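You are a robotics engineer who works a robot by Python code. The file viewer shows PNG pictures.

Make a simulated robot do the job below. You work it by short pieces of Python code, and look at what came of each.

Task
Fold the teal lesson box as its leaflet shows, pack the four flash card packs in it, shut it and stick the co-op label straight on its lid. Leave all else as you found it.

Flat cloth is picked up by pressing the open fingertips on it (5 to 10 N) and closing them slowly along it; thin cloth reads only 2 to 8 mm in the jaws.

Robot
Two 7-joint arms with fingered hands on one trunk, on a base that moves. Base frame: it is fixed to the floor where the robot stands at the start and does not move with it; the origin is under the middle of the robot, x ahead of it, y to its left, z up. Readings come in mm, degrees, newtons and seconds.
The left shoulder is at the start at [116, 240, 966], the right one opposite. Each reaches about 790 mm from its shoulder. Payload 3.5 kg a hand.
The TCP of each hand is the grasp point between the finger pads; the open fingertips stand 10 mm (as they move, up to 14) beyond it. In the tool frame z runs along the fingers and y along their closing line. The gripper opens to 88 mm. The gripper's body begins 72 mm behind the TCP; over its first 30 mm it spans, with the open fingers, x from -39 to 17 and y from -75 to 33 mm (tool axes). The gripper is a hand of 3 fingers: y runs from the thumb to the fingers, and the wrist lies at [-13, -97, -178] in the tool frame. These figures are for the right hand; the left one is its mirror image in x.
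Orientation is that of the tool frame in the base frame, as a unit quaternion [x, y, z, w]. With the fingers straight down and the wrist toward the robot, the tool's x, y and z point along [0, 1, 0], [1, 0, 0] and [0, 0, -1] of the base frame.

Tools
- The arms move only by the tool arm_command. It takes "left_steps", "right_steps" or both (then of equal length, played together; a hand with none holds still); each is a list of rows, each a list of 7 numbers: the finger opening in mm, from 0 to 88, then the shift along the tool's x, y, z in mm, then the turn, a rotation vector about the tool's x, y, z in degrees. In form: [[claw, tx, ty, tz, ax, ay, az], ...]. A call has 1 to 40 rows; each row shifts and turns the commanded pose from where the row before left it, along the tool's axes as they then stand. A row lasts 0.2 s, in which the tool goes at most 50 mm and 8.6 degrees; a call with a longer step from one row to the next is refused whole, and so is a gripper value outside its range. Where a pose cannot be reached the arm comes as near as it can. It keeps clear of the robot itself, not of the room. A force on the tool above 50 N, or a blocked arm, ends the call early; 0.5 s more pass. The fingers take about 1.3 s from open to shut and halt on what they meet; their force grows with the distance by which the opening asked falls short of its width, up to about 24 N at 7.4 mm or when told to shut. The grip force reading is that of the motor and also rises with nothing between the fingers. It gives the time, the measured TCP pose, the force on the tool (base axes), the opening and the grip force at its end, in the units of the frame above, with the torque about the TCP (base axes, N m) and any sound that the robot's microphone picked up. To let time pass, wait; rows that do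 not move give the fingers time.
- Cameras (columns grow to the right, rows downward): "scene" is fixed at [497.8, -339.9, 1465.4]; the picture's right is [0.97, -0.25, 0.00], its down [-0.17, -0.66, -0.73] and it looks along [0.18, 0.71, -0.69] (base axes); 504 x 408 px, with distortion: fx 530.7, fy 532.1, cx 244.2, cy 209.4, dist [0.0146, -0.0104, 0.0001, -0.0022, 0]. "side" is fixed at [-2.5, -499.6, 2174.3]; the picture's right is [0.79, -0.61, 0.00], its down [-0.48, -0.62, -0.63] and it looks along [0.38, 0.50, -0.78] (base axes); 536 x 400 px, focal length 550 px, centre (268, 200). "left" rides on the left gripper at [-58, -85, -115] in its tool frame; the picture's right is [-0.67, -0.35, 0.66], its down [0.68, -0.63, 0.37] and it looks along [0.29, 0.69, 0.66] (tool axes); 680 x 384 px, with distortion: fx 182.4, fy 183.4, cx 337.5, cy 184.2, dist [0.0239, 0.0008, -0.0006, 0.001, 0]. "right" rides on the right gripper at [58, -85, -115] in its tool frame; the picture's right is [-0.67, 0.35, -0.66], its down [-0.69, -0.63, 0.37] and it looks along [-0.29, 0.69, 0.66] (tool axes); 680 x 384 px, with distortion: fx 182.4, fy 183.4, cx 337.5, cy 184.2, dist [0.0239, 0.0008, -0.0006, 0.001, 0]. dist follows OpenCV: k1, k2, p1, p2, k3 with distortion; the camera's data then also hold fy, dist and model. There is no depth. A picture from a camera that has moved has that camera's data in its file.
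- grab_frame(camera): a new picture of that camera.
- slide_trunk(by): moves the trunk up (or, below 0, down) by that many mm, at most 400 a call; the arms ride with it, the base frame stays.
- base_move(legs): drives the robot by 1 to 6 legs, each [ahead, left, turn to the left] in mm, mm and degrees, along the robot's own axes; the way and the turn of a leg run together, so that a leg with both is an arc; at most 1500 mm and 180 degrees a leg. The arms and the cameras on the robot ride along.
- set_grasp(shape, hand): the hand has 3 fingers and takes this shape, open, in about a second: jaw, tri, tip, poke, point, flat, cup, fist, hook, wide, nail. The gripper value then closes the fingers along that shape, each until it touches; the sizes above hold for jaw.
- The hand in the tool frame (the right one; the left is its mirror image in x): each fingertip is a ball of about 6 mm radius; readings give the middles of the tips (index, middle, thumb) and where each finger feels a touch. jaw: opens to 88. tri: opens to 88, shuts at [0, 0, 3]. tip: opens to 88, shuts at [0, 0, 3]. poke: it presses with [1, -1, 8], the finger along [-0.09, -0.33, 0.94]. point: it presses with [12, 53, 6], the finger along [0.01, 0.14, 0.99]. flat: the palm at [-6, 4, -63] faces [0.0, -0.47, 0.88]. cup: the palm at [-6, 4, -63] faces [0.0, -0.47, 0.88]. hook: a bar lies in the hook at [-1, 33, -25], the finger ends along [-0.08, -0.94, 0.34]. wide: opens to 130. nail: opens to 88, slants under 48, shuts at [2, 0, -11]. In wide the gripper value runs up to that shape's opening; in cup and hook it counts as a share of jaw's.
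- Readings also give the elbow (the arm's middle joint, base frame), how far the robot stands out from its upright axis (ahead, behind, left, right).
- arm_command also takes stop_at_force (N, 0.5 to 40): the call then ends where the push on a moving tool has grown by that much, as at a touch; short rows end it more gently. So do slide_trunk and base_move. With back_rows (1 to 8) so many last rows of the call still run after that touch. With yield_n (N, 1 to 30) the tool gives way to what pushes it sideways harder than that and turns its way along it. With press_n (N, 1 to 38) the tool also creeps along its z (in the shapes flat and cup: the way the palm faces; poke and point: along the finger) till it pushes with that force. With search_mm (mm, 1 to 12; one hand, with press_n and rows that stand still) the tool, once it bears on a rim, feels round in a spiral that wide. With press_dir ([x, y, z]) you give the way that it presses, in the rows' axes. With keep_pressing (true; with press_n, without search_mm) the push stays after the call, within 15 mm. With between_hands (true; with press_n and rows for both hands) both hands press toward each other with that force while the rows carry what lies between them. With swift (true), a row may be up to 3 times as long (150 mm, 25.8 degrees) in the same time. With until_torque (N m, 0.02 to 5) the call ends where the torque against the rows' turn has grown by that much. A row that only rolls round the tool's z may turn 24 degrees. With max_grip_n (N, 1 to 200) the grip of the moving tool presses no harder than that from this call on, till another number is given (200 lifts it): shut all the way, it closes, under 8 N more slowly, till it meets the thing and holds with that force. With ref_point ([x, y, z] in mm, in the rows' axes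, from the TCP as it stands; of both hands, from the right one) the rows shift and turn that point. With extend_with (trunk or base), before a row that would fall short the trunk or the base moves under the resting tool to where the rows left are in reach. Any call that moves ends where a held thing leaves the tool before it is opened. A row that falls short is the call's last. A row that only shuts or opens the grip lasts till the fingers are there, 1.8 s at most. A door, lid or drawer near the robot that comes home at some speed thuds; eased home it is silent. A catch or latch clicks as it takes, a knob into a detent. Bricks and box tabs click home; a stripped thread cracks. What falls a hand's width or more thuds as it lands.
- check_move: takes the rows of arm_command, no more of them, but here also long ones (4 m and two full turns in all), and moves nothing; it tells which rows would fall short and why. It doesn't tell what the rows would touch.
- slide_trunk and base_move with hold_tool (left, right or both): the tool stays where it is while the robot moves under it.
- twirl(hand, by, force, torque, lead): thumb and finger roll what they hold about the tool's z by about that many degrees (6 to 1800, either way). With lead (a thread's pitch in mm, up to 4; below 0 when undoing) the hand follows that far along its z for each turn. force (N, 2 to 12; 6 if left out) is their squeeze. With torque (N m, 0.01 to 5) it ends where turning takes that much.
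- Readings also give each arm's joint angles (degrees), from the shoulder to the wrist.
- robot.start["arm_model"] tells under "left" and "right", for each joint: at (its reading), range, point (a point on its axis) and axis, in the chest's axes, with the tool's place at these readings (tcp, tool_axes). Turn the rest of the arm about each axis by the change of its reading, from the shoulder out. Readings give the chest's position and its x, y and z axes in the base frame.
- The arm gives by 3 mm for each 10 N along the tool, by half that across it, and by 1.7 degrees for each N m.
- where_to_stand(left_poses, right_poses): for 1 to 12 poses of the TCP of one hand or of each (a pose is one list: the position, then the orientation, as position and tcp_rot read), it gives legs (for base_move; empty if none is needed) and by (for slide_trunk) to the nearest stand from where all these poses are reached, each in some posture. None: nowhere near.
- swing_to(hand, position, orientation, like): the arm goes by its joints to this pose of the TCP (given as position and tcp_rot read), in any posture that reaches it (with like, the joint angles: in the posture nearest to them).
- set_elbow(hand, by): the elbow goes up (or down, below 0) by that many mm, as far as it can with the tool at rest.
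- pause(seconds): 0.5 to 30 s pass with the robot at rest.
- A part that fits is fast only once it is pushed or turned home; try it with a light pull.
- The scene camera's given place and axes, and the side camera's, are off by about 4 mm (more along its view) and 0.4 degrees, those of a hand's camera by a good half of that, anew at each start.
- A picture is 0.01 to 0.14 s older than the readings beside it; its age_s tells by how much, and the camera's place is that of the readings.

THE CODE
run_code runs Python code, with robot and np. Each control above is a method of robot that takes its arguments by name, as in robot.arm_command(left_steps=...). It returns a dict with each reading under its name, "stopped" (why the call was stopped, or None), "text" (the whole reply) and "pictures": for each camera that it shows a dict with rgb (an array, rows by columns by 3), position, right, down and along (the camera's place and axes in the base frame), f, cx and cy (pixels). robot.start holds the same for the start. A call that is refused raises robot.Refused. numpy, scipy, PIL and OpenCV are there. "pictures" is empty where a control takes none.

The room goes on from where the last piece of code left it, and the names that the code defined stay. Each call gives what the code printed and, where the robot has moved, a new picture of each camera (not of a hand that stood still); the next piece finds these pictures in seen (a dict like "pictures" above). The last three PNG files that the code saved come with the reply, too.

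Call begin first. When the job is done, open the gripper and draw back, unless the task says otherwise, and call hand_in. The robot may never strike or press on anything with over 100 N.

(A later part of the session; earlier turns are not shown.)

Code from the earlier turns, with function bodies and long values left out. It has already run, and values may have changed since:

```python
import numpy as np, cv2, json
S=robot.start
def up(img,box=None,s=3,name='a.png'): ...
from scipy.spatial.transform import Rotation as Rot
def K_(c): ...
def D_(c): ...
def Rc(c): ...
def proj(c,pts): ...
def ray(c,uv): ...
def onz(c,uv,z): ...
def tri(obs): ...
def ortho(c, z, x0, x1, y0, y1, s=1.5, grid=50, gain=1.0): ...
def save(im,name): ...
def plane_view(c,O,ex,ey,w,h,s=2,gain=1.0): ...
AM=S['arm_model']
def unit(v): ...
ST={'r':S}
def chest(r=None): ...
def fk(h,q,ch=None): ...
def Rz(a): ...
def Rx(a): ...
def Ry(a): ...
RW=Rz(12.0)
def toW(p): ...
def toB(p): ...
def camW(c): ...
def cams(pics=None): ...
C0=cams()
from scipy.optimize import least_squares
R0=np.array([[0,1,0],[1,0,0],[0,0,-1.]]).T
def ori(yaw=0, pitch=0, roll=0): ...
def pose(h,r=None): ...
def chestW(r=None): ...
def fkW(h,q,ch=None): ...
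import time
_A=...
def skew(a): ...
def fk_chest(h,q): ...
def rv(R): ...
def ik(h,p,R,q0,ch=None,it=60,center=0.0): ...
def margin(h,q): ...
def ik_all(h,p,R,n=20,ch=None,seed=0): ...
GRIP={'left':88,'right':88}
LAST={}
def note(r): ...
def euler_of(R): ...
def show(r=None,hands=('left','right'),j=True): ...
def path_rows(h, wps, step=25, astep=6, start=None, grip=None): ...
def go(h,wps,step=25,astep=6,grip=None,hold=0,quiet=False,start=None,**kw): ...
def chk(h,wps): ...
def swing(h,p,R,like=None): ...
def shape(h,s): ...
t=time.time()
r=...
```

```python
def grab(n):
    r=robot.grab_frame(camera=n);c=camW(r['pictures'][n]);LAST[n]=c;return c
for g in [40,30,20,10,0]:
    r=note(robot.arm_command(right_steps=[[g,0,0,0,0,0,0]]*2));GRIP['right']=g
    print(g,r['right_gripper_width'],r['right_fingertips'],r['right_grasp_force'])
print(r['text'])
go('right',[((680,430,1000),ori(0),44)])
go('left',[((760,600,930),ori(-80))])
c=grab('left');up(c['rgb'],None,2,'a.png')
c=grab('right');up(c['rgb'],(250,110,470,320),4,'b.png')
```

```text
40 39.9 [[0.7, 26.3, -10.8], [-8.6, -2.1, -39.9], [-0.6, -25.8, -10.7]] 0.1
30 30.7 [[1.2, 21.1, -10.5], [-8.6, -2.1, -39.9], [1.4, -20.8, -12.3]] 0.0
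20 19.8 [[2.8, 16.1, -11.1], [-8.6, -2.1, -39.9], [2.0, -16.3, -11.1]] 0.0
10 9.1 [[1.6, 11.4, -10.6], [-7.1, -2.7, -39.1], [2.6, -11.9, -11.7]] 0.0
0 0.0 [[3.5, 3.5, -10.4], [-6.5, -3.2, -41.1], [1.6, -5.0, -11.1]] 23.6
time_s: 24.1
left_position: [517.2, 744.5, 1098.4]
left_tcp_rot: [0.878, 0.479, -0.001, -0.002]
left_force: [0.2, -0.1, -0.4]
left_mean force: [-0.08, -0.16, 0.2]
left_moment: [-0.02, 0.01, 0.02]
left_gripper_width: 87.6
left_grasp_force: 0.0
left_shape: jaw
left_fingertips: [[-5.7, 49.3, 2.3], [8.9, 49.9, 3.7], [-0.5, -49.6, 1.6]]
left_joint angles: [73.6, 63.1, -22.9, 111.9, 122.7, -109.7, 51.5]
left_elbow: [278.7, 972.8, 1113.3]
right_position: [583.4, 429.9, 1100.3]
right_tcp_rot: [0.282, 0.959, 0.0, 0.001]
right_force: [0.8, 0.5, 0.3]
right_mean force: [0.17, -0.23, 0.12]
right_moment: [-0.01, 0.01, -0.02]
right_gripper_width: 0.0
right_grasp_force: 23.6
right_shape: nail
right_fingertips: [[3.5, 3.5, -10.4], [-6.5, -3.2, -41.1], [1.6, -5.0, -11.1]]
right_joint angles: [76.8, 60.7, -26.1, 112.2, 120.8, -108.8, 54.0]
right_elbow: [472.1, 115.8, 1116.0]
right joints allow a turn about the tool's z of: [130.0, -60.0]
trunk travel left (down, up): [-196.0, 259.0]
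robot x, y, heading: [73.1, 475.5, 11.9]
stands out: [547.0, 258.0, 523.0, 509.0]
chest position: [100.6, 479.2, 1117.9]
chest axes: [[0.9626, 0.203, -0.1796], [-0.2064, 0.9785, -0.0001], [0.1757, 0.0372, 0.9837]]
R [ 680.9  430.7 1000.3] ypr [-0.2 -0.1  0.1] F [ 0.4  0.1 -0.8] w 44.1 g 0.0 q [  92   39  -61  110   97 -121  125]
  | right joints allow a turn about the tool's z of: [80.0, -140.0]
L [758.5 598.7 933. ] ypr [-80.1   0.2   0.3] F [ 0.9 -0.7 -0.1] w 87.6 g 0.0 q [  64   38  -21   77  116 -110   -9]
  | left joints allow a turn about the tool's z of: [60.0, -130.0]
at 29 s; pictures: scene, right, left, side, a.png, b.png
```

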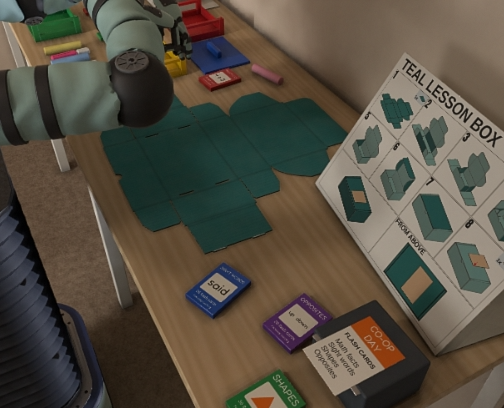

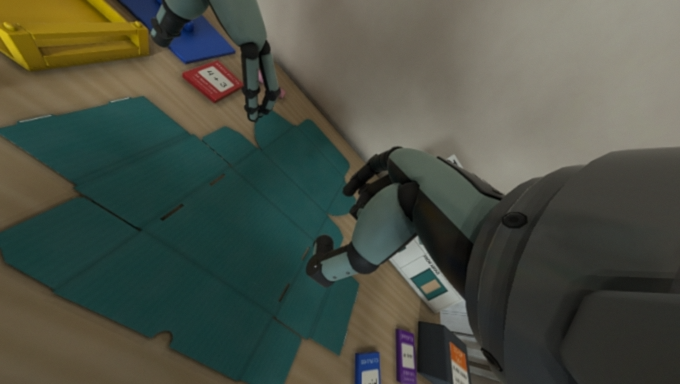

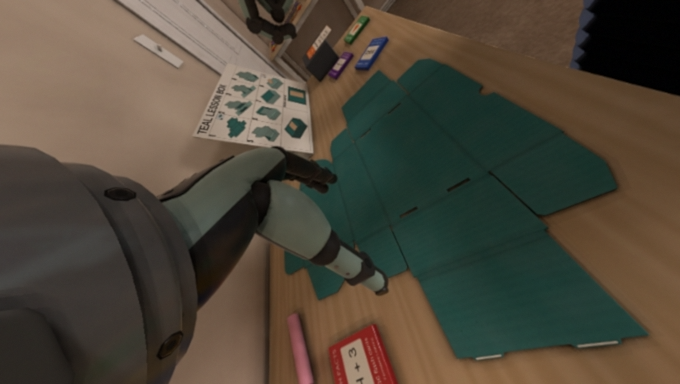

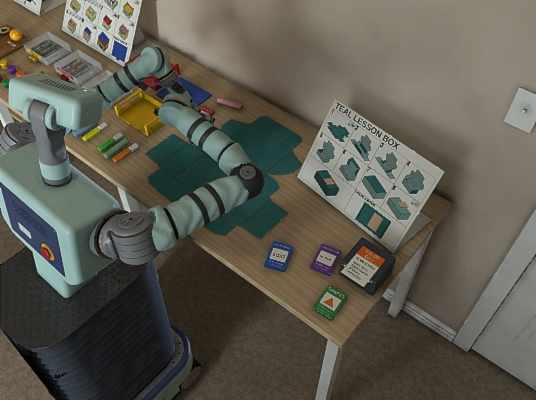

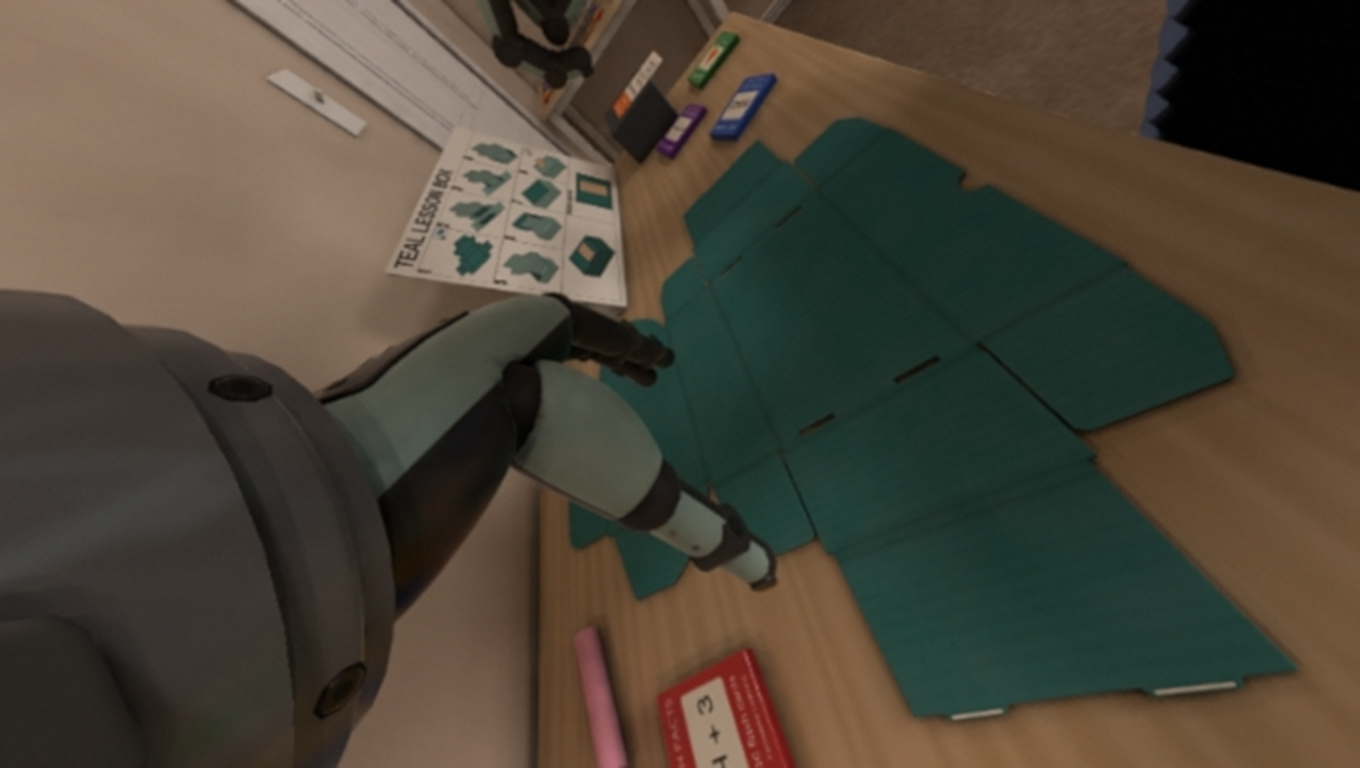

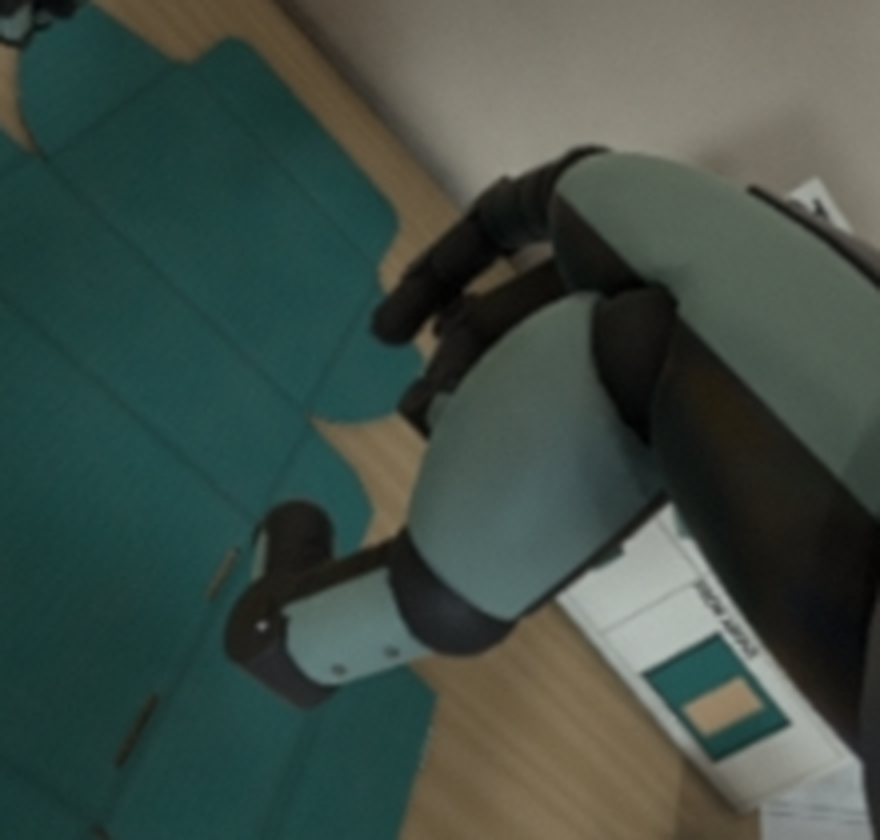

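```python
VIEWS=[]
def keepview(n,c=None):
    c=c or grab(n);VIEWS.append((n,c,pose(n) if n in('left','right') else None))
keepview('left');keepview('right')
go('left',[((720,680,980),ori(-70))]);keepview('left')
shape('right','poke')
r=go('right',[((560,200,900),ori(30))],grip=88);print(r['right_fingertips']);keepview('right')
def touch(h,d,dist,f=2.0,step=2.0,quiet=False,**kw):
    p,R=pose(h);return go(h,[(p+unit(d)*dist,R)],step=step,stop_at_force=f,quiet=quiet,**kw)
go('right',[((560,200,795),ori(30))])
r=touch('right',(0,0,-1),40,2,1.0);print(r['right_fingertips'])
r=note(robot.pause(seconds=0.5));print(r['text'])
```

```text
L [721.  679.3 978.9] ypr [-70.3   0.1  -0.4] F [-0.4 -0.3  0.7] w 87.6 g 0.1 q [  58   52  -15   90  124 -111    2]
  | left joints allow a turn about the tool's z of: [50.0, -130.0]
[[0.4, 3.3, 4.1], [-7.7, -2.6, -33.8], [9.5, -0.2, -33.5]] 0.3
R [559.1 200.1 899.4] ypr [29.8 -0.2  0.1] F [-0.3 -0.   0.3] w 0.3 g 0.0 q [ 30  95 -28 142  78 -58  55]
  | right joints allow a turn about the tool's z of: [10.0, -280.0]
[[2.2, -0.5, 2.3], [-8.7, -3.1, -39.8], [4.8, -3.1, -34.1]]
R [559.3 198.9 796.9] ypr [29.8 -0.2  0.1] F [1.  0.2 0.3] w 0.3 g 0.1 q [ 20  80 -36 135  56 -56  52]
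  | right joints allow a turn about the tool's z of: [70.0, -270.0]
STOPPED: stopped in row 30 (right hand): the force on the tool changed by as much as was asked; the commanded pose now lies on the row's line, as far along as the tool got
R [560.3 199.3 769. ] ypr [29.7 -0.3  0. ] F [-0.1 -0.3 -0.6] w 0.3 g 0.0 q [ 19  76 -38 131  52 -54  51]
  | right joints allow a turn about the tool's z of: [110.0, -270.0]
  | stopped in row 30 (right hand): the force on the tool changed by as much as was asked; the commanded pose now lies on the row's line, as far along as the tool got
[[2.2, -0.5, 2.3], [-8.7, -3.1, -39.8], [4.8, -3.1, -34.1]]
time_s: 43.7
left_position: [564.4, 813.5, 978.6]
left_tcp_rot: [0.962, 0.272, -0.003, 0.0]
left_force: [0.4, 0.0, -0.4]
left_mean force: [-0.15, -0.02, -0.06]
left_moment: [0.02, -0.03, -0.04]
left_gripper_width: 87.6
left_grasp_force: 0.1
left_shape: jaw
left_fingertips: [[-5.7, 49.3, 2.3], [8.9, 49.9, 3.7], [-0.5, -49.6, 1.6]]
left_joint angles: [58.3, 52.6, -15.5, 90.2, 124.6, -111.2, 2.7]
left_elbow: [275.6, 958.0, 1023.6]
right_position: [506.6, 311.4, 769.0]
right_tcp_rot: [0.409, 0.913, -0.002, -0.001]
right_force: [0.4, 0.1, 0.0]
right_mean force: [-0.33, 0.0, -0.31]
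right_moment: [0.03, 0.0, -0.02]
right_gripper_width: 0.3
right_grasp_force: 0.2
right_shape: poke
right_fingertips: [[2.2, -0.5, 2.3], [-8.7, -3.1, -39.8], [4.8, -3.1, -34.1]]
right_joint angles: [18.8, 75.7, -37.7, 131.4, 52.1, -54.3, 50.6]
right_elbow: [314.7, -10.2, 1017.2]
trunk travel left (down, up): [-194.0, 261.0]
robot x, y, heading: [73.1, 475.5, 11.9]
stands out: [587.0, 258.0, 507.0, 593.0]
chest position: [101.3, 477.9, 1114.6]
chest axes: [[0.9621, 0.2029, -0.1824], [-0.2064, 0.9785, 0.0002], [0.1785, 0.0374, 0.9832]]
at 44 s; pictures: scene, right, left, side
```

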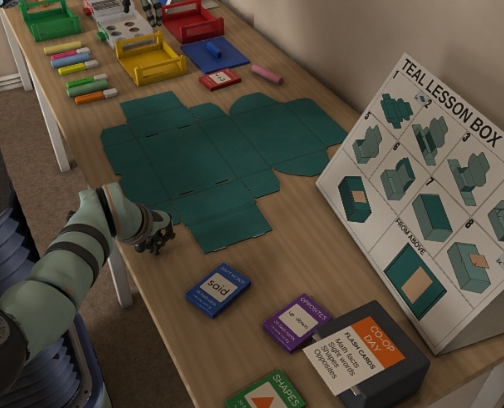

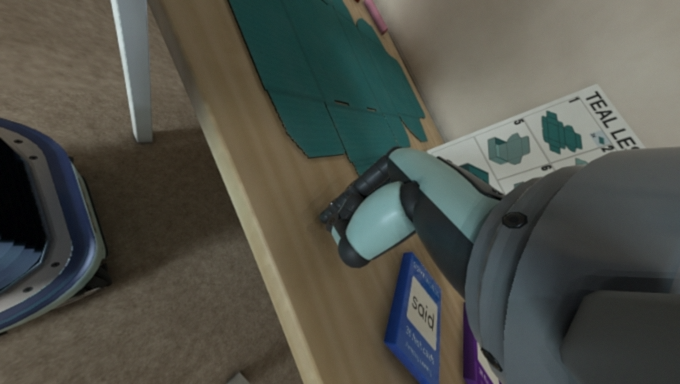

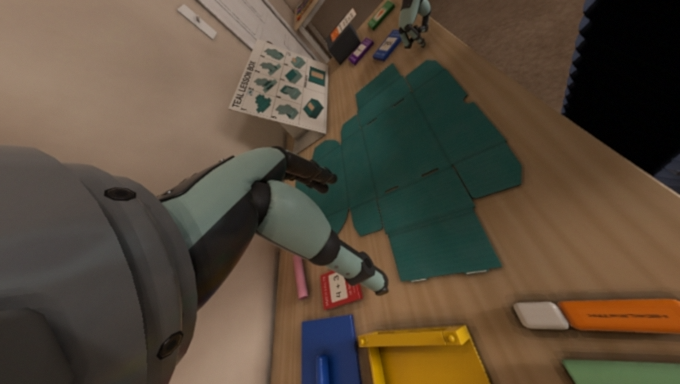

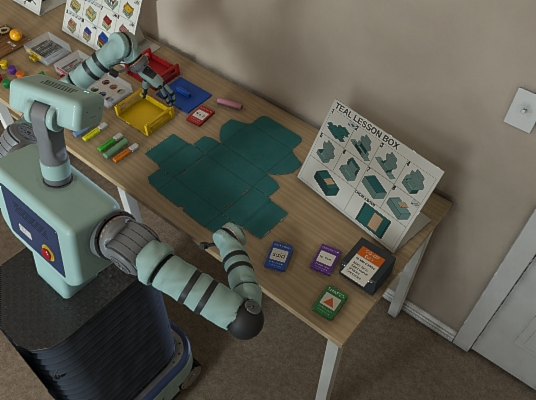

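```python
def still(h,n=3,g=None,quiet=False,**kw):
    if g is not None: GRIP[h]=g
    r=note(robot.arm_command(**{h+'_steps':[[float(GRIP[h]),0,0,0,0,0,0]]*n},**kw))
    if not quiet or r['stopped']: show(r,(h,))
    return r
def show(r=None,hands=('left','right'),j=True):
    r=r or ST['r']
    if r.get('stopped'): print('STOPPED:',r['stopped'][:150])
    for h in hands:
        if h+'_position' not in r: continue
        p,R=pose(h,r)
        F=r.get(h+'_mean force') if (h+'_mean force') in r['text'] else r[h+'_force']
        print(h[0].upper(),p,'ypr',euler_of(R),'F',toW(F),'w',r[h+'_gripper_width'],'g',r[h+'_grasp_force'],('q '+str(np.round(r[h+'_joint angles']).astype(int))) if j else '')
    known=('time_s','left_','right_','trunk travel','robot x','stands out','chest ','left joints','right joints','stopped in')
    for l in r['text'].split('\n'):
        if l.strip() and (not l.startswith(known) or 'touch' in l or 'feel' in l): print('  |',l)
def tips(h,r=None):
    r=r or ST['r'];p,R=pose(h,r);return p+np.array(r[h+'_fingertips'])@R.T
r=still('right',6,press_n=3,press_dir=[0,0,1]);print(tips('right')[0]);keepview('right')
go('right',[((560,200,800),ori(30)),((700,280,800),ori(30)),((700,280,778),ori(30))],quiet=True)
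touch('right',(0,0,-1),15,2,1.0)
r=still('right',6,press_n=3,press_dir=[0,0,1]);print(tips('right')[0]);keepview('right')
go('right',[((700,280,800),ori(30)),((700,440,800),ori(30)),((700,440,778),ori(30))],quiet=True)
touch('right',(0,0,-1),15,2,1.0)
r=still('right',6,press_n=3,press_dir=[0,0,1]);print(tips('right')[0]);keepview('right')
go('right',[((700,440,860),ori(30))],quiet=True);keepview('right')
```

```text
R [558.8 199.1 769.2] ypr [29.9 -0.1 -0. ] F [ 0.1 -0.5  3.3] w 0.3 g 0.0 q [ 19  76 -38 131  52 -54  50]
  | right_touch: [[4.3, 1.6, 8.3], -, -]
[557.3 200.7 766.9]
STOPPED: stopped in row 7 (right hand): the force on the tool changed by as much as was asked; the commanded pose now lies on the row's line, as far along as t
R [701.3 279.7 772.1] ypr [30.2  0.3 -0. ] F [-0.5  0.5  0.6] w 0.3 g 0.2 q [ 46  52 -46 105  62 -65  44]
  | right_touch: [[4.1, 2.9, 8.9], -, -]
R [700.  280.9 772.7] ypr [30.2  0.4  0. ] F [-0.  -0.2  2.6] w 0.3 g 0.1 q [ 46  52 -46 105  62 -65  44]
  | right_touch: [[3.7, 2.1, 9.3], -, -]
[698.5 282.9 770.1]
STOPPED: stopped in row 6 (right hand): the force on the tool changed by as much as was asked; the commanded pose now lies on the row's line, as far along as t
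R [700.3 439.4 772.2] ypr [29.9 -0.3 -0.2] F [-0.2  0.2  0.3] w 0.3 g 0.1 q [ 57  29 -55  96  54 -80  62]
R [700.3 439.7 772.9] ypr [29.9 -0.2 -0.2] F [-0.3  0.   2.7] w 0.3 g 0.1 q [ 56  29 -55  96  53 -79  62]
  | right_touch: [[3.3, 2.5, 8.3], -, -]
[697.1 440.1 771.1]
at 58 s; pictures: scene, right, side
```

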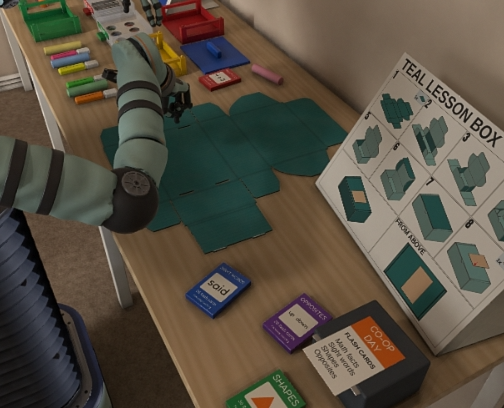

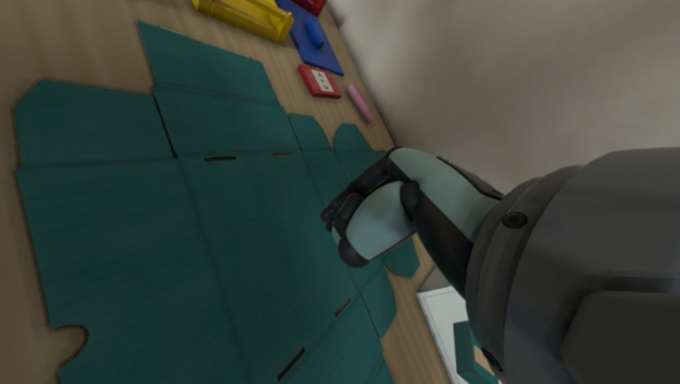

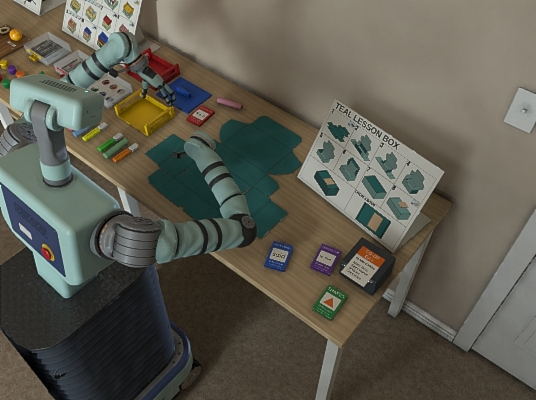

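```python
ZT=760.5;ZB=763.8
go('right',[((700,300,900),ori(70))],quiet=True);keepview('right')
go('right',[((850,380,900),ori(60))],quiet=True);keepview('right')
go('right',[((700,330,950),ori(0))],quiet=True);keepview('right')
go('right',[((640,150,1000),ori(50))],quiet=True);keepview('right')
go('left',[((700,560,900),ori(-70))],quiet=True);keepview('left')
go('left',[((850,520,900),ori(-60))],quiet=True);keepview('left')
go('left',[((700,520,950),ori(0))],quiet=True);keepview('left')
go('left',[((700,480,860),ori(-30))],quiet=True);keepview('left')
go('left',[((680,680,980),ori(-50))],quiet=True);keepview('left')
show()
```

```text
L [680.6 680.2 980.2] ypr [-49.9   0.4  -0.3] F [ 0.7 -0.7  0.5] w 87.6 g 0.1 q [  49   60  -12  110  113 -101   26]
R [642.9 150.6 998.4] ypr [50.2  0.1  0.2] F [-0.9 -0.4 -0.1] w 0.3 g 0.0 q [ 44  88 -19 113 126 -76   7]
at 77 s; pictures: scene, right, left, side
```

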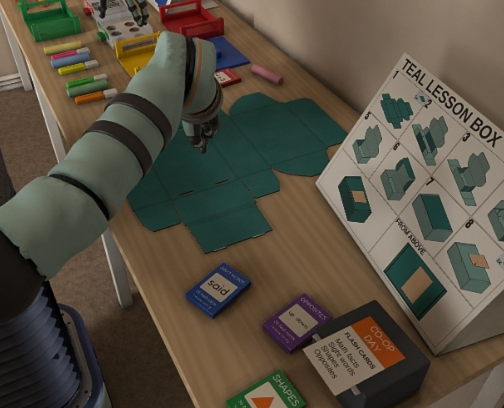

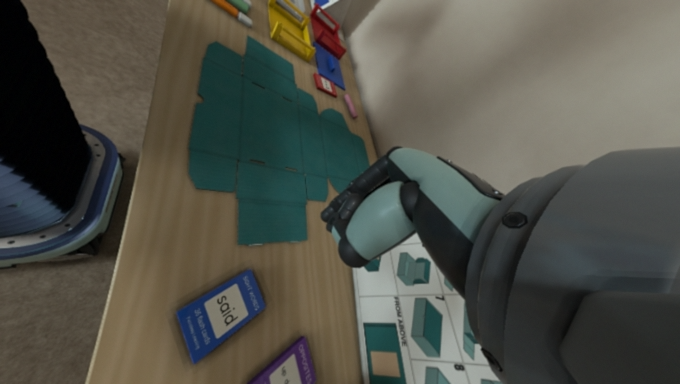

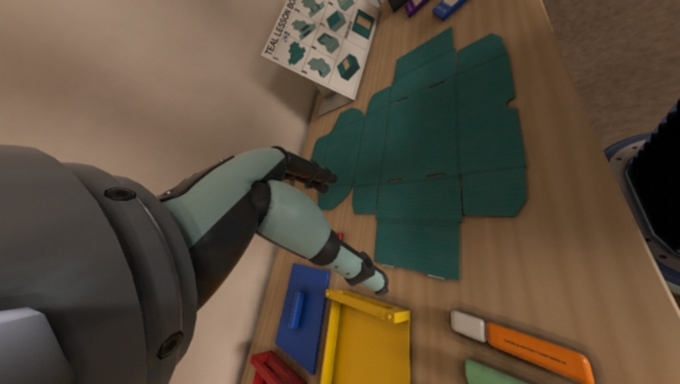

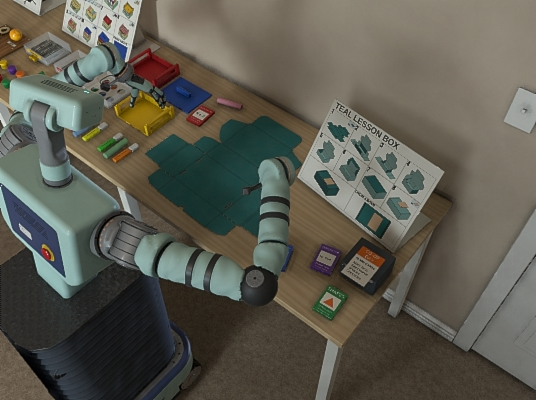

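```python
ALLV=[(n,c) for n,c,_ in VIEWS]+[('right',C0['right']),('left',C0['left']),('scene',C0['scene']),('side',camW(S['pictures']['side'])),('side',C0['side'])]
X0,X1,Y0,Y1,SS=500,1130,120,760,2
def feat(im):
    f=im.astype(np.float32)+3
    t=(f[...,1]-f[...,0])/(f[...,1]+f[...,0])
    return t
ref=ortho(C0['right'],ZB,X0,X1,Y0,Y1,SS,0); refs=ortho(C0['scene'],ZB,X0,X1,Y0,Y1,SS,0)
save(ortho(C0['scene'],ZB,X0,X1,Y0,Y1,SS,50,1.6),'a.png')
# features on the scene ortho (z 757 picture coords -> refined by matching)
F757=[(777,717),(644,717),(773,166),(637,166),(577,625),(573,258),(565,443),(845,623),(838,257),(976,612),(1070,532),(862,547),(860,327),(1005,543),(785,628),(780,253),(635,628),(630,255),(930,612),(930,267)]
FP=[onz(C0['scene'],proj(C0['scene'],[u,v,757])[0],ZB) for u,v in F757]
T=feat(refs);obs=[]
def px(p): return ((Y1-p[1])*SS-.5,(X1-p[0])*SS-.5)
for vi,(n,c) in enumerate(ALLV):
    im=ortho(c,ZB,X0,X1,Y0,Y1,SS,0);I=feat(im);cnt=0
    for k,p in enumerate(FP):
        x,y=px(p);hw=28;sr=24
        t=cv2.getRectSubPix(T,(2*hw+1,2*hw+1),(x,y));w=cv2.getRectSubPix(I,(2*(hw+sr)+1,)*2,(x,y))
        wi=cv2.getRectSubPix(im,(2*(hw+8)+1,)*2,(x,y))
        if (wi.sum(2)==0).any(): continue
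        m=cv2.matchTemplate(w,t,cv2.TM_CCOEFF_NORMED);_,mx,_,(a,b)=cv2.minMaxLoc(m)
        if mx<0.93 or a in(0,2*sr) or b in(0,2*sr): continue
        da=.5*(m[b,a-1]-m[b,a+1])/(m[b,a-1]-2*m[b,a]+m[b,a+1]);db=.5*(m[b-1,a]-m[b+1,a])/(m[b-1,a]-2*m[b,a]+m[b+1,a])
        q=p+np.array([-(b+db-sr)/SS,-(a+da-sr)/SS,0])
        obs.append((vi,k,proj(c,q)[0]));cnt+=1
    print(n,cnt,end='; ')
names=['left','right','scene','side']
def corr(c,x):
    R=Rc(c);d=dict(c);d['position']=c['position']+R.T@x[:3];R2=Rot.from_rotvec(np.radians(x[3:])).as_matrix()@R
    d['right'],d['down'],d['along']=R2;return d
ZM=ZB-1.0
def res(x,full=False):
    cs=[corr(c,x[6*names.index(n):6*names.index(n)+6]) for n,c in ALLV];Pp=x[24:].reshape(-1,2);o=[]
    for vi,c in enumerate(cs):
        ob=[(k,uv) for v,k,uv in obs if v==vi]
        if not ob: continue
        pts=np.c_[Pp[[k for k,_ in ob]],np.full(len(ob),ZM)]
        o.append((proj(c,pts)-np.array([uv for _,uv in ob])).ravel()/0.6)
    o=np.concatenate(o)
    if full: return o*.6
    return np.concatenate([o,x[:24]/np.array([2.3]*3+[.23]*3+[2.3]*3+[.23]*3+[4,4,6,.4,.4,.4]*2)])
x0=np.concatenate([np.zeros(24),np.array(FP)[:,:2].ravel()])
s=least_squares(res,x0,loss='soft_l1')
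print('\nrms px before/after',np.std(res(x0,True)),np.std(res(s.x,True)))
CORR={n:s.x[6*i:6*i+6] for i,n in enumerate(names)}
for n in names: print(n,np.round(CORR[n],2).tolist())
```

```text
left 16; right 15; left 16; right 13; right 8; right 5; right 7; right 12; right 14; right 9; right 14; right 19; left 15; left 9; left 14; left 8; left 17; right 19; left 13; scene 20; side 16; side 14; 
rms px before/after 2.3098601937322263 0.5674079321505766
left [-0.71, 1.72, 4.68, -0.25, 0.02, 0.01]
right [1.26, -0.73, -0.99, 0.23, 0.15, 0.06]
scene [-0.13, 1.37, -0.78, -0.1, -0.07, -0.52]
side [1.27, 0.04, -0.26, -0.11, -0.3, 0.13]
at 77 s; pictures: a.png
```

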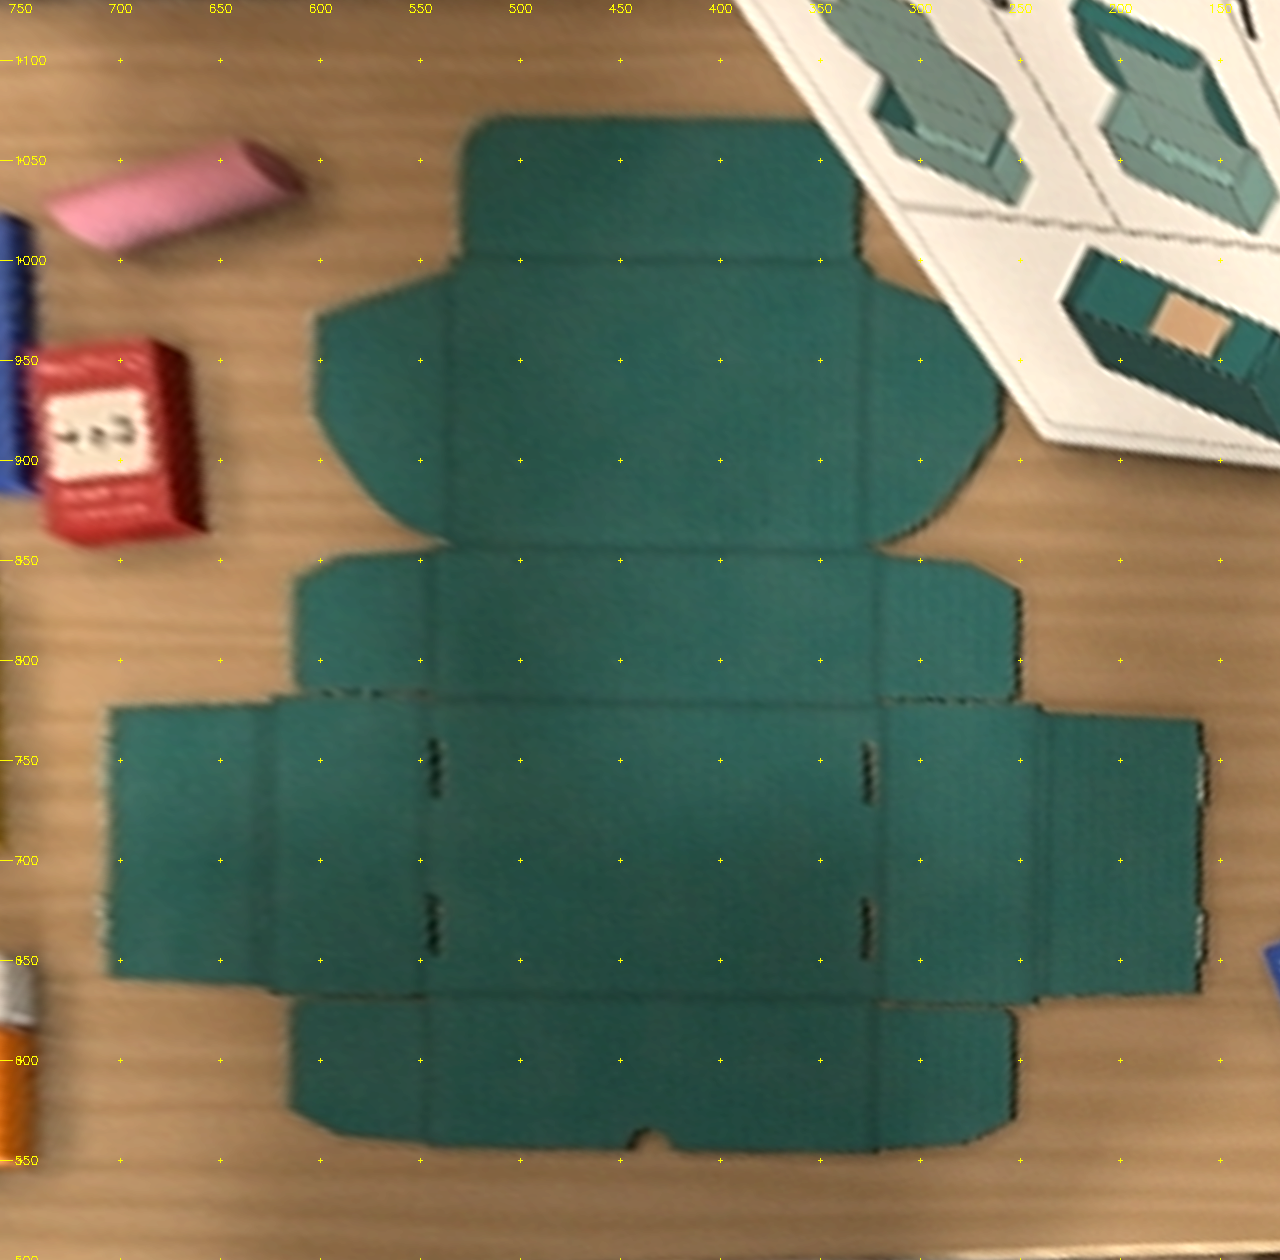

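```python
def cams(pics=None):
    pics=pics or seen
    return {k:corr(camW(v),CORR[k]) for k,v in pics.items()}
def grab(n):
    r=robot.grab_frame(camera=n);c=corr(camW(r['pictures'][n]),CORR[n]);LAST[n]=c;return c
stack=[]
for n,c in ALLV:
    if n=='side': continue
    im=ortho(corr(c,CORR[n]),ZB,530,1100,130,730,2.1,0).astype(np.float32)
    m=im.sum(2)>0
    g=np.median(im[int((1100-740)*2.1):int((1100-680)*2.1),int((730-480)*2.1):int((730-400)*2.1),1])
    if g<20: continue
    im=im*(110/g);im[~m]=np.nan;stack.append(im)
med=np.nan_to_num(np.nanmedian(np.array(stack),0));med=np.clip(med,0,255).astype(np.uint8).copy()
for x in range(550,1100,50):
    cv2.putText(med,str(x),(0,int((1100-x)*2.1)+4),0,0.4,(255,255,0),1)
    for y in range(150,730,50): cv2.drawMarker(med,(int((730-y)*2.1),int((1100-x)*2.1)),(255,255,0),cv2.MARKER_CROSS,5,1)
for y in range(150,730,50): cv2.putText(med,str(y),(int((730-y)*2.1)-12,12),0,0.4,(255,255,0),1)
save(med,'a.png')
```

```text
at 77 s; pictures: a.png
```

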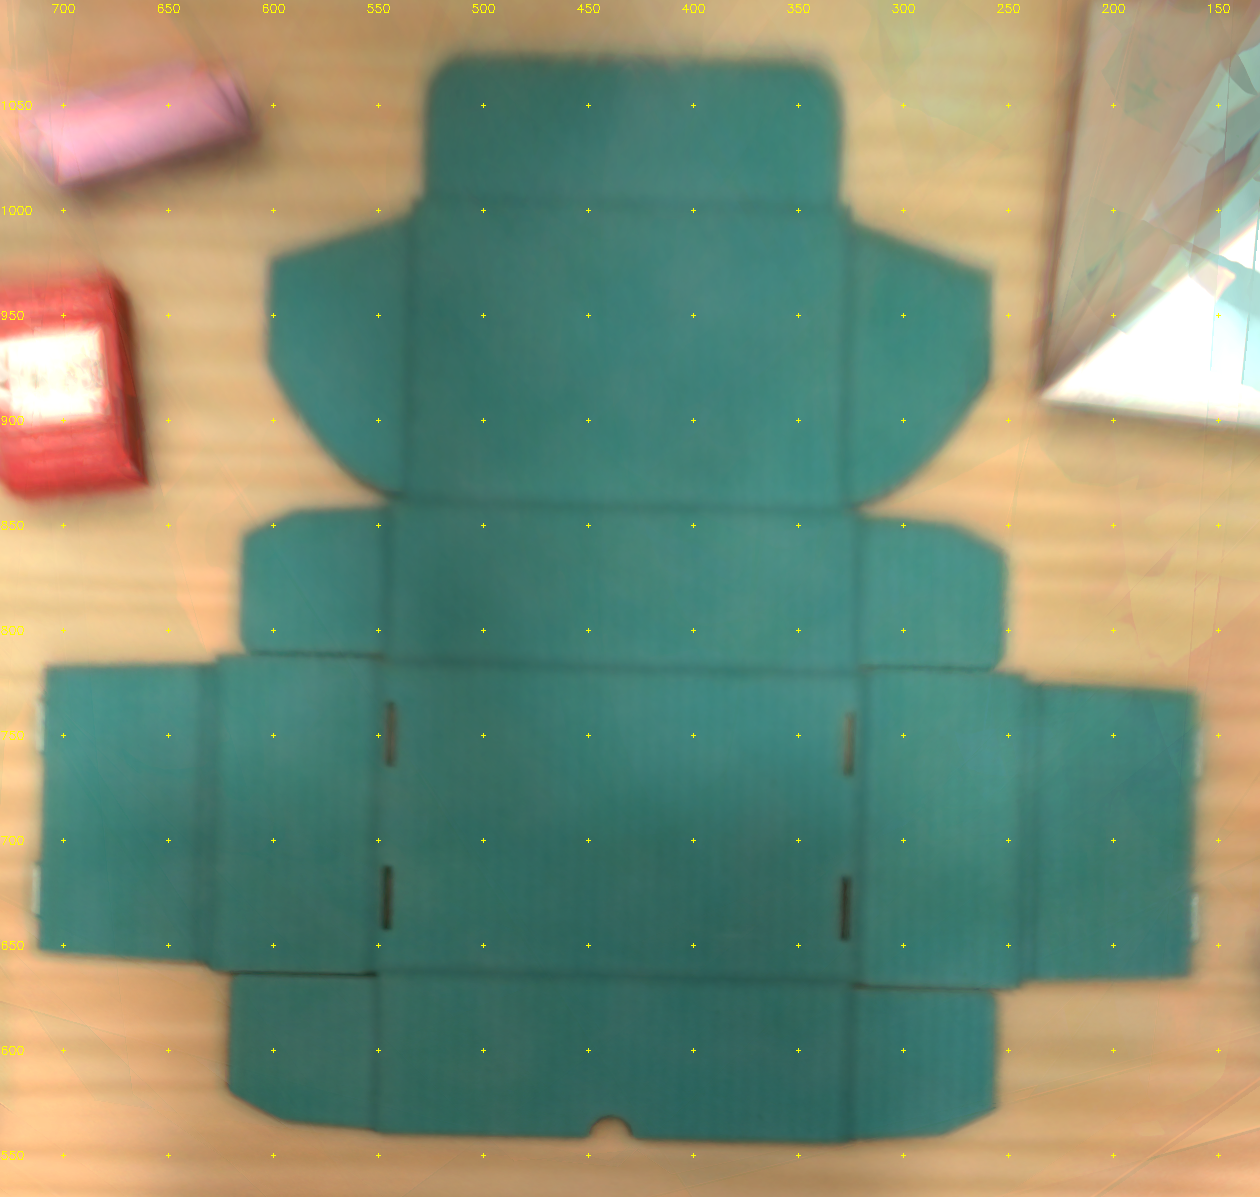

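```python
BOX=dict(u=708.5,v=435.6,yaw=-1.25,z=762.2)
ANG=dict(F=0,B=0,FL=0,FR=0,BL=0,BR=0,SL=0,SR=0,TL=0,TR=0,IL=0,IR=0,lid=0,tuck=0,DL=0,DR=0)
def H(R=np.eye(3),t=(0,0,0)):
    M=np.eye(4);M[:3,:3]=R;M[:3,3]=t;return M
# each panel frame: x away from its hinge, y along the hinge, z = inner face normal
def hinge(M,x,y,head,ang): return M@H(Rz(head)@Ry(-ang),(x,y,0))
def panels(A=None,B=None):
    A={**ANG,**(A or {})};B={**BOX,**(B or {})}
    M0=H(Rz(B['yaw']),(B['u'],B['v'],B['z']));o={}
    rect=lambda l,w,w2=None:[(0,-w),(l,-(w2 or w)),(l,(w2 or w)),(0,w)]
    o['base']=(M0,[(-74,-114.5),(74,-114.5),(74,114.5),(-74,114.5)])
    MF=hinge(M0,-74,0,180,A['F']);o['F']=(MF,rect(76.2,112))
    MB=hinge(M0,74,0,0,A['B']);o['B']=(MB,rect(77,112))
    ear=[(0,2),(70.5,2),(70.5,58),(46,72),(0,75)]
    for nm,M,s in[('FL',MF,-1),('FR',MF,1),('BL',MB,1),('BR',MB,-1)]:
        o[nm]=(hinge(M,0,s*111.5,90*s,A[nm]),[(x,-s*y) for x,y in ear])
    for nm,s in[('L',1),('R',-1)]:
        M=hinge(M0,0,s*114.5,90*s,A['S'+nm]);o['S'+nm]=(M,rect(78,75.5))
        M=hinge(M,78,0,0,A['T'+nm]);o['T'+nm]=(M,rect(6.5,71))
        M=hinge(M,6.5,0,0,A['I'+nm]);o['I'+nm]=(M,rect(75.3,71,67.5))
    ML=hinge(MB,77,0,0,A['lid']);o['lid']=(ML,rect(143,105))
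    o['tuck']=(hinge(ML,143,0,0,A['tuck']),[(0,-99),(55,-99),(66,-94),(70.5,-84),(70.5,84),(66,94),(55,99),(0,99)])
    dust=[(0,3),(20,13),(42,33),(67,64),(67,114),(0,136)]
    for nm,s in[('DL',1),('DR',-1)]:
        o[nm]=(hinge(ML,0,s*105,90*s,A[nm]),[(x,-s*y) for x,y in dust])
    return o
def ppt(nm,x,y,z=0,A=None,B=None): return (panels(A,B)[nm][0]@np.array([x,y,z,1.]))[:3]
def poly3(M,pl): return np.array([(M@np.array([x,y,0,1.]))[:3] for x,y in pl])
def overlay(c,A=None,B=None,s=2,box=None,gain=1.5,only=None,pts=None,draw=True):
    im=c['rgb'];x0,y0=0,0
    if box is not None: x0,y0,x1,y1=box;im=im[y0:y1,x0:x1]
    im=cv2.resize(im,None,fx=s,fy=s,interpolation=cv2.INTER_CUBIC);im=(255*np.clip(im/255.*gain,0,1)**0.85).astype(np.uint8).copy()
    tf=lambda uv:(uv-[x0,y0]+.5)*s-.5
    if draw:
      for nm,(M,pl) in panels(A,B).items():
        if only and nm not in only: continue
        Pp=poly3(M,pl)
        for a,b in zip(Pp,np.roll(Pp,-1,0)):
            uv=tf(proj(c,np.linspace(a,b,6)))
            if np.isfinite(uv).all() and np.abs(uv).max()<4000: cv2.polylines(im,[(uv*16).astype(np.int32)],False,(255,230,0),1,cv2.LINE_AA,4)
    if pts is not None:
        for uv in tf(proj(c,pts)):
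            if np.isfinite(uv).all(): cv2.circle(im,(int(uv[0]),int(uv[1])),4,(255,0,0),1)
    return im
def bw(a,b,z=0): return np.array([BOX['u'],BOX['v'],0])+Rz(BOX['yaw'])@np.array([a,b,0.])+[0,0,ZT+z]
def tcp_for(pt,R,off): return np.array(pt,float)-R@np.array(off,float)
shape('left','poke')
RL=ori(-70)
go('left',[(bw(10,55,80),RL),(bw(10,55,18),RL)],quiet=True)
touch('left',(0,0,-1),15,2,1.0,quiet=True)
still('left',4,press_n=12,press_dir=[0,0,1],keep_pressing=True)
shape('right','nail')
RR=ori(-1,12);TH_=(0,-28,-11)
go('right',[((600,330,900),ori(20,6),44),(tcp_for(bw(-167,-55,60),RR,TH_),RR),(tcp_for(bw(-167,-55,18),RR,TH_),RR)],quiet=True)
touch('right',(0,0,-1),20,2,1.0);print(tips('right'));show()
save(overlay(grab('right')),'a.png');save(overlay(grab('left')),'b.png')
```

```text
[[-0.3, 4.4, 4.7], [7.8, -3.1, -37.4], [-10.9, 0.5, -32.3]] 0.2
STOPPED: stopped in row 8 (left hand): the force on the tool changed by as much as was asked; the commanded pose now lies on the row's line, as far along as th
L [719.2 491.1 771.8] ypr [-70.   -0.3  -0.3] F [0.4 0.6 0.3] w 0.2 g 0.1 q [ 50  24 -31  81  83 -84  -7]
  | left_touch: [[-4.5, 2.0, 8.9], -, -]
L [719.8 490.3 771. ] ypr [-70.1   0.1  -0.4] F [ 1.9 -0.9 10.3] w 0.2 g 0.0 q [ 50  23 -31  81  83 -84  -8]
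  | left_touch: [[-3.9, 1.4, 9.4], -, -]
[[0.6, 46.7, 2.7], [-8.7, -3.1, -39.8], [-0.4, -47.5, 1.5]] 80.0
STOPPED: stopped in row 14 (right hand): the force on the tool changed by as much as was asked; the commanded pose now lies on the row's line, as far along as 
R [570.7 385.  761.8] ypr [-0.9 12.  -0.1] F [-0.1  0.3  1.6] w 43.5 g 0.0 q [  46   35  -73  126   34 -120  128]
  | left_touch: [[-6.1, -7.0, 4.9], -, -]
  | right_touch: [-, -, [-3.6, -31.6, -4.4]]
[[596.2 385.3 777.4]
 [559.3 376.5 800.1]
 [539.7 386.  766.8]]
STOPPED: stopped in row 14 (right hand): the force on the tool changed by as much as was asked; the commanded pose now lies on the row's line, as far along as 
L [718.5 490.5 768.9] ypr [-70.1  -0.   -0.5] F [ 0.2 -2.4 11.7] w 0.2 g 0.0 q [ 50  23 -31  80  83 -83  -8]
R [570.7 385.  761.8] ypr [-0.9 12.  -0.1] F [-0.1  0.3  1.6] w 43.5 g 0.0 q [  46   35  -73  126   34 -120  128]
  | left_touch: [[-6.1, -7.0, 4.9], -, -]
  | right_touch: [-, -, [-3.6, -31.6, -4.4]]
at 94 s; pictures: scene, right, left, side, a.png, b.png
```

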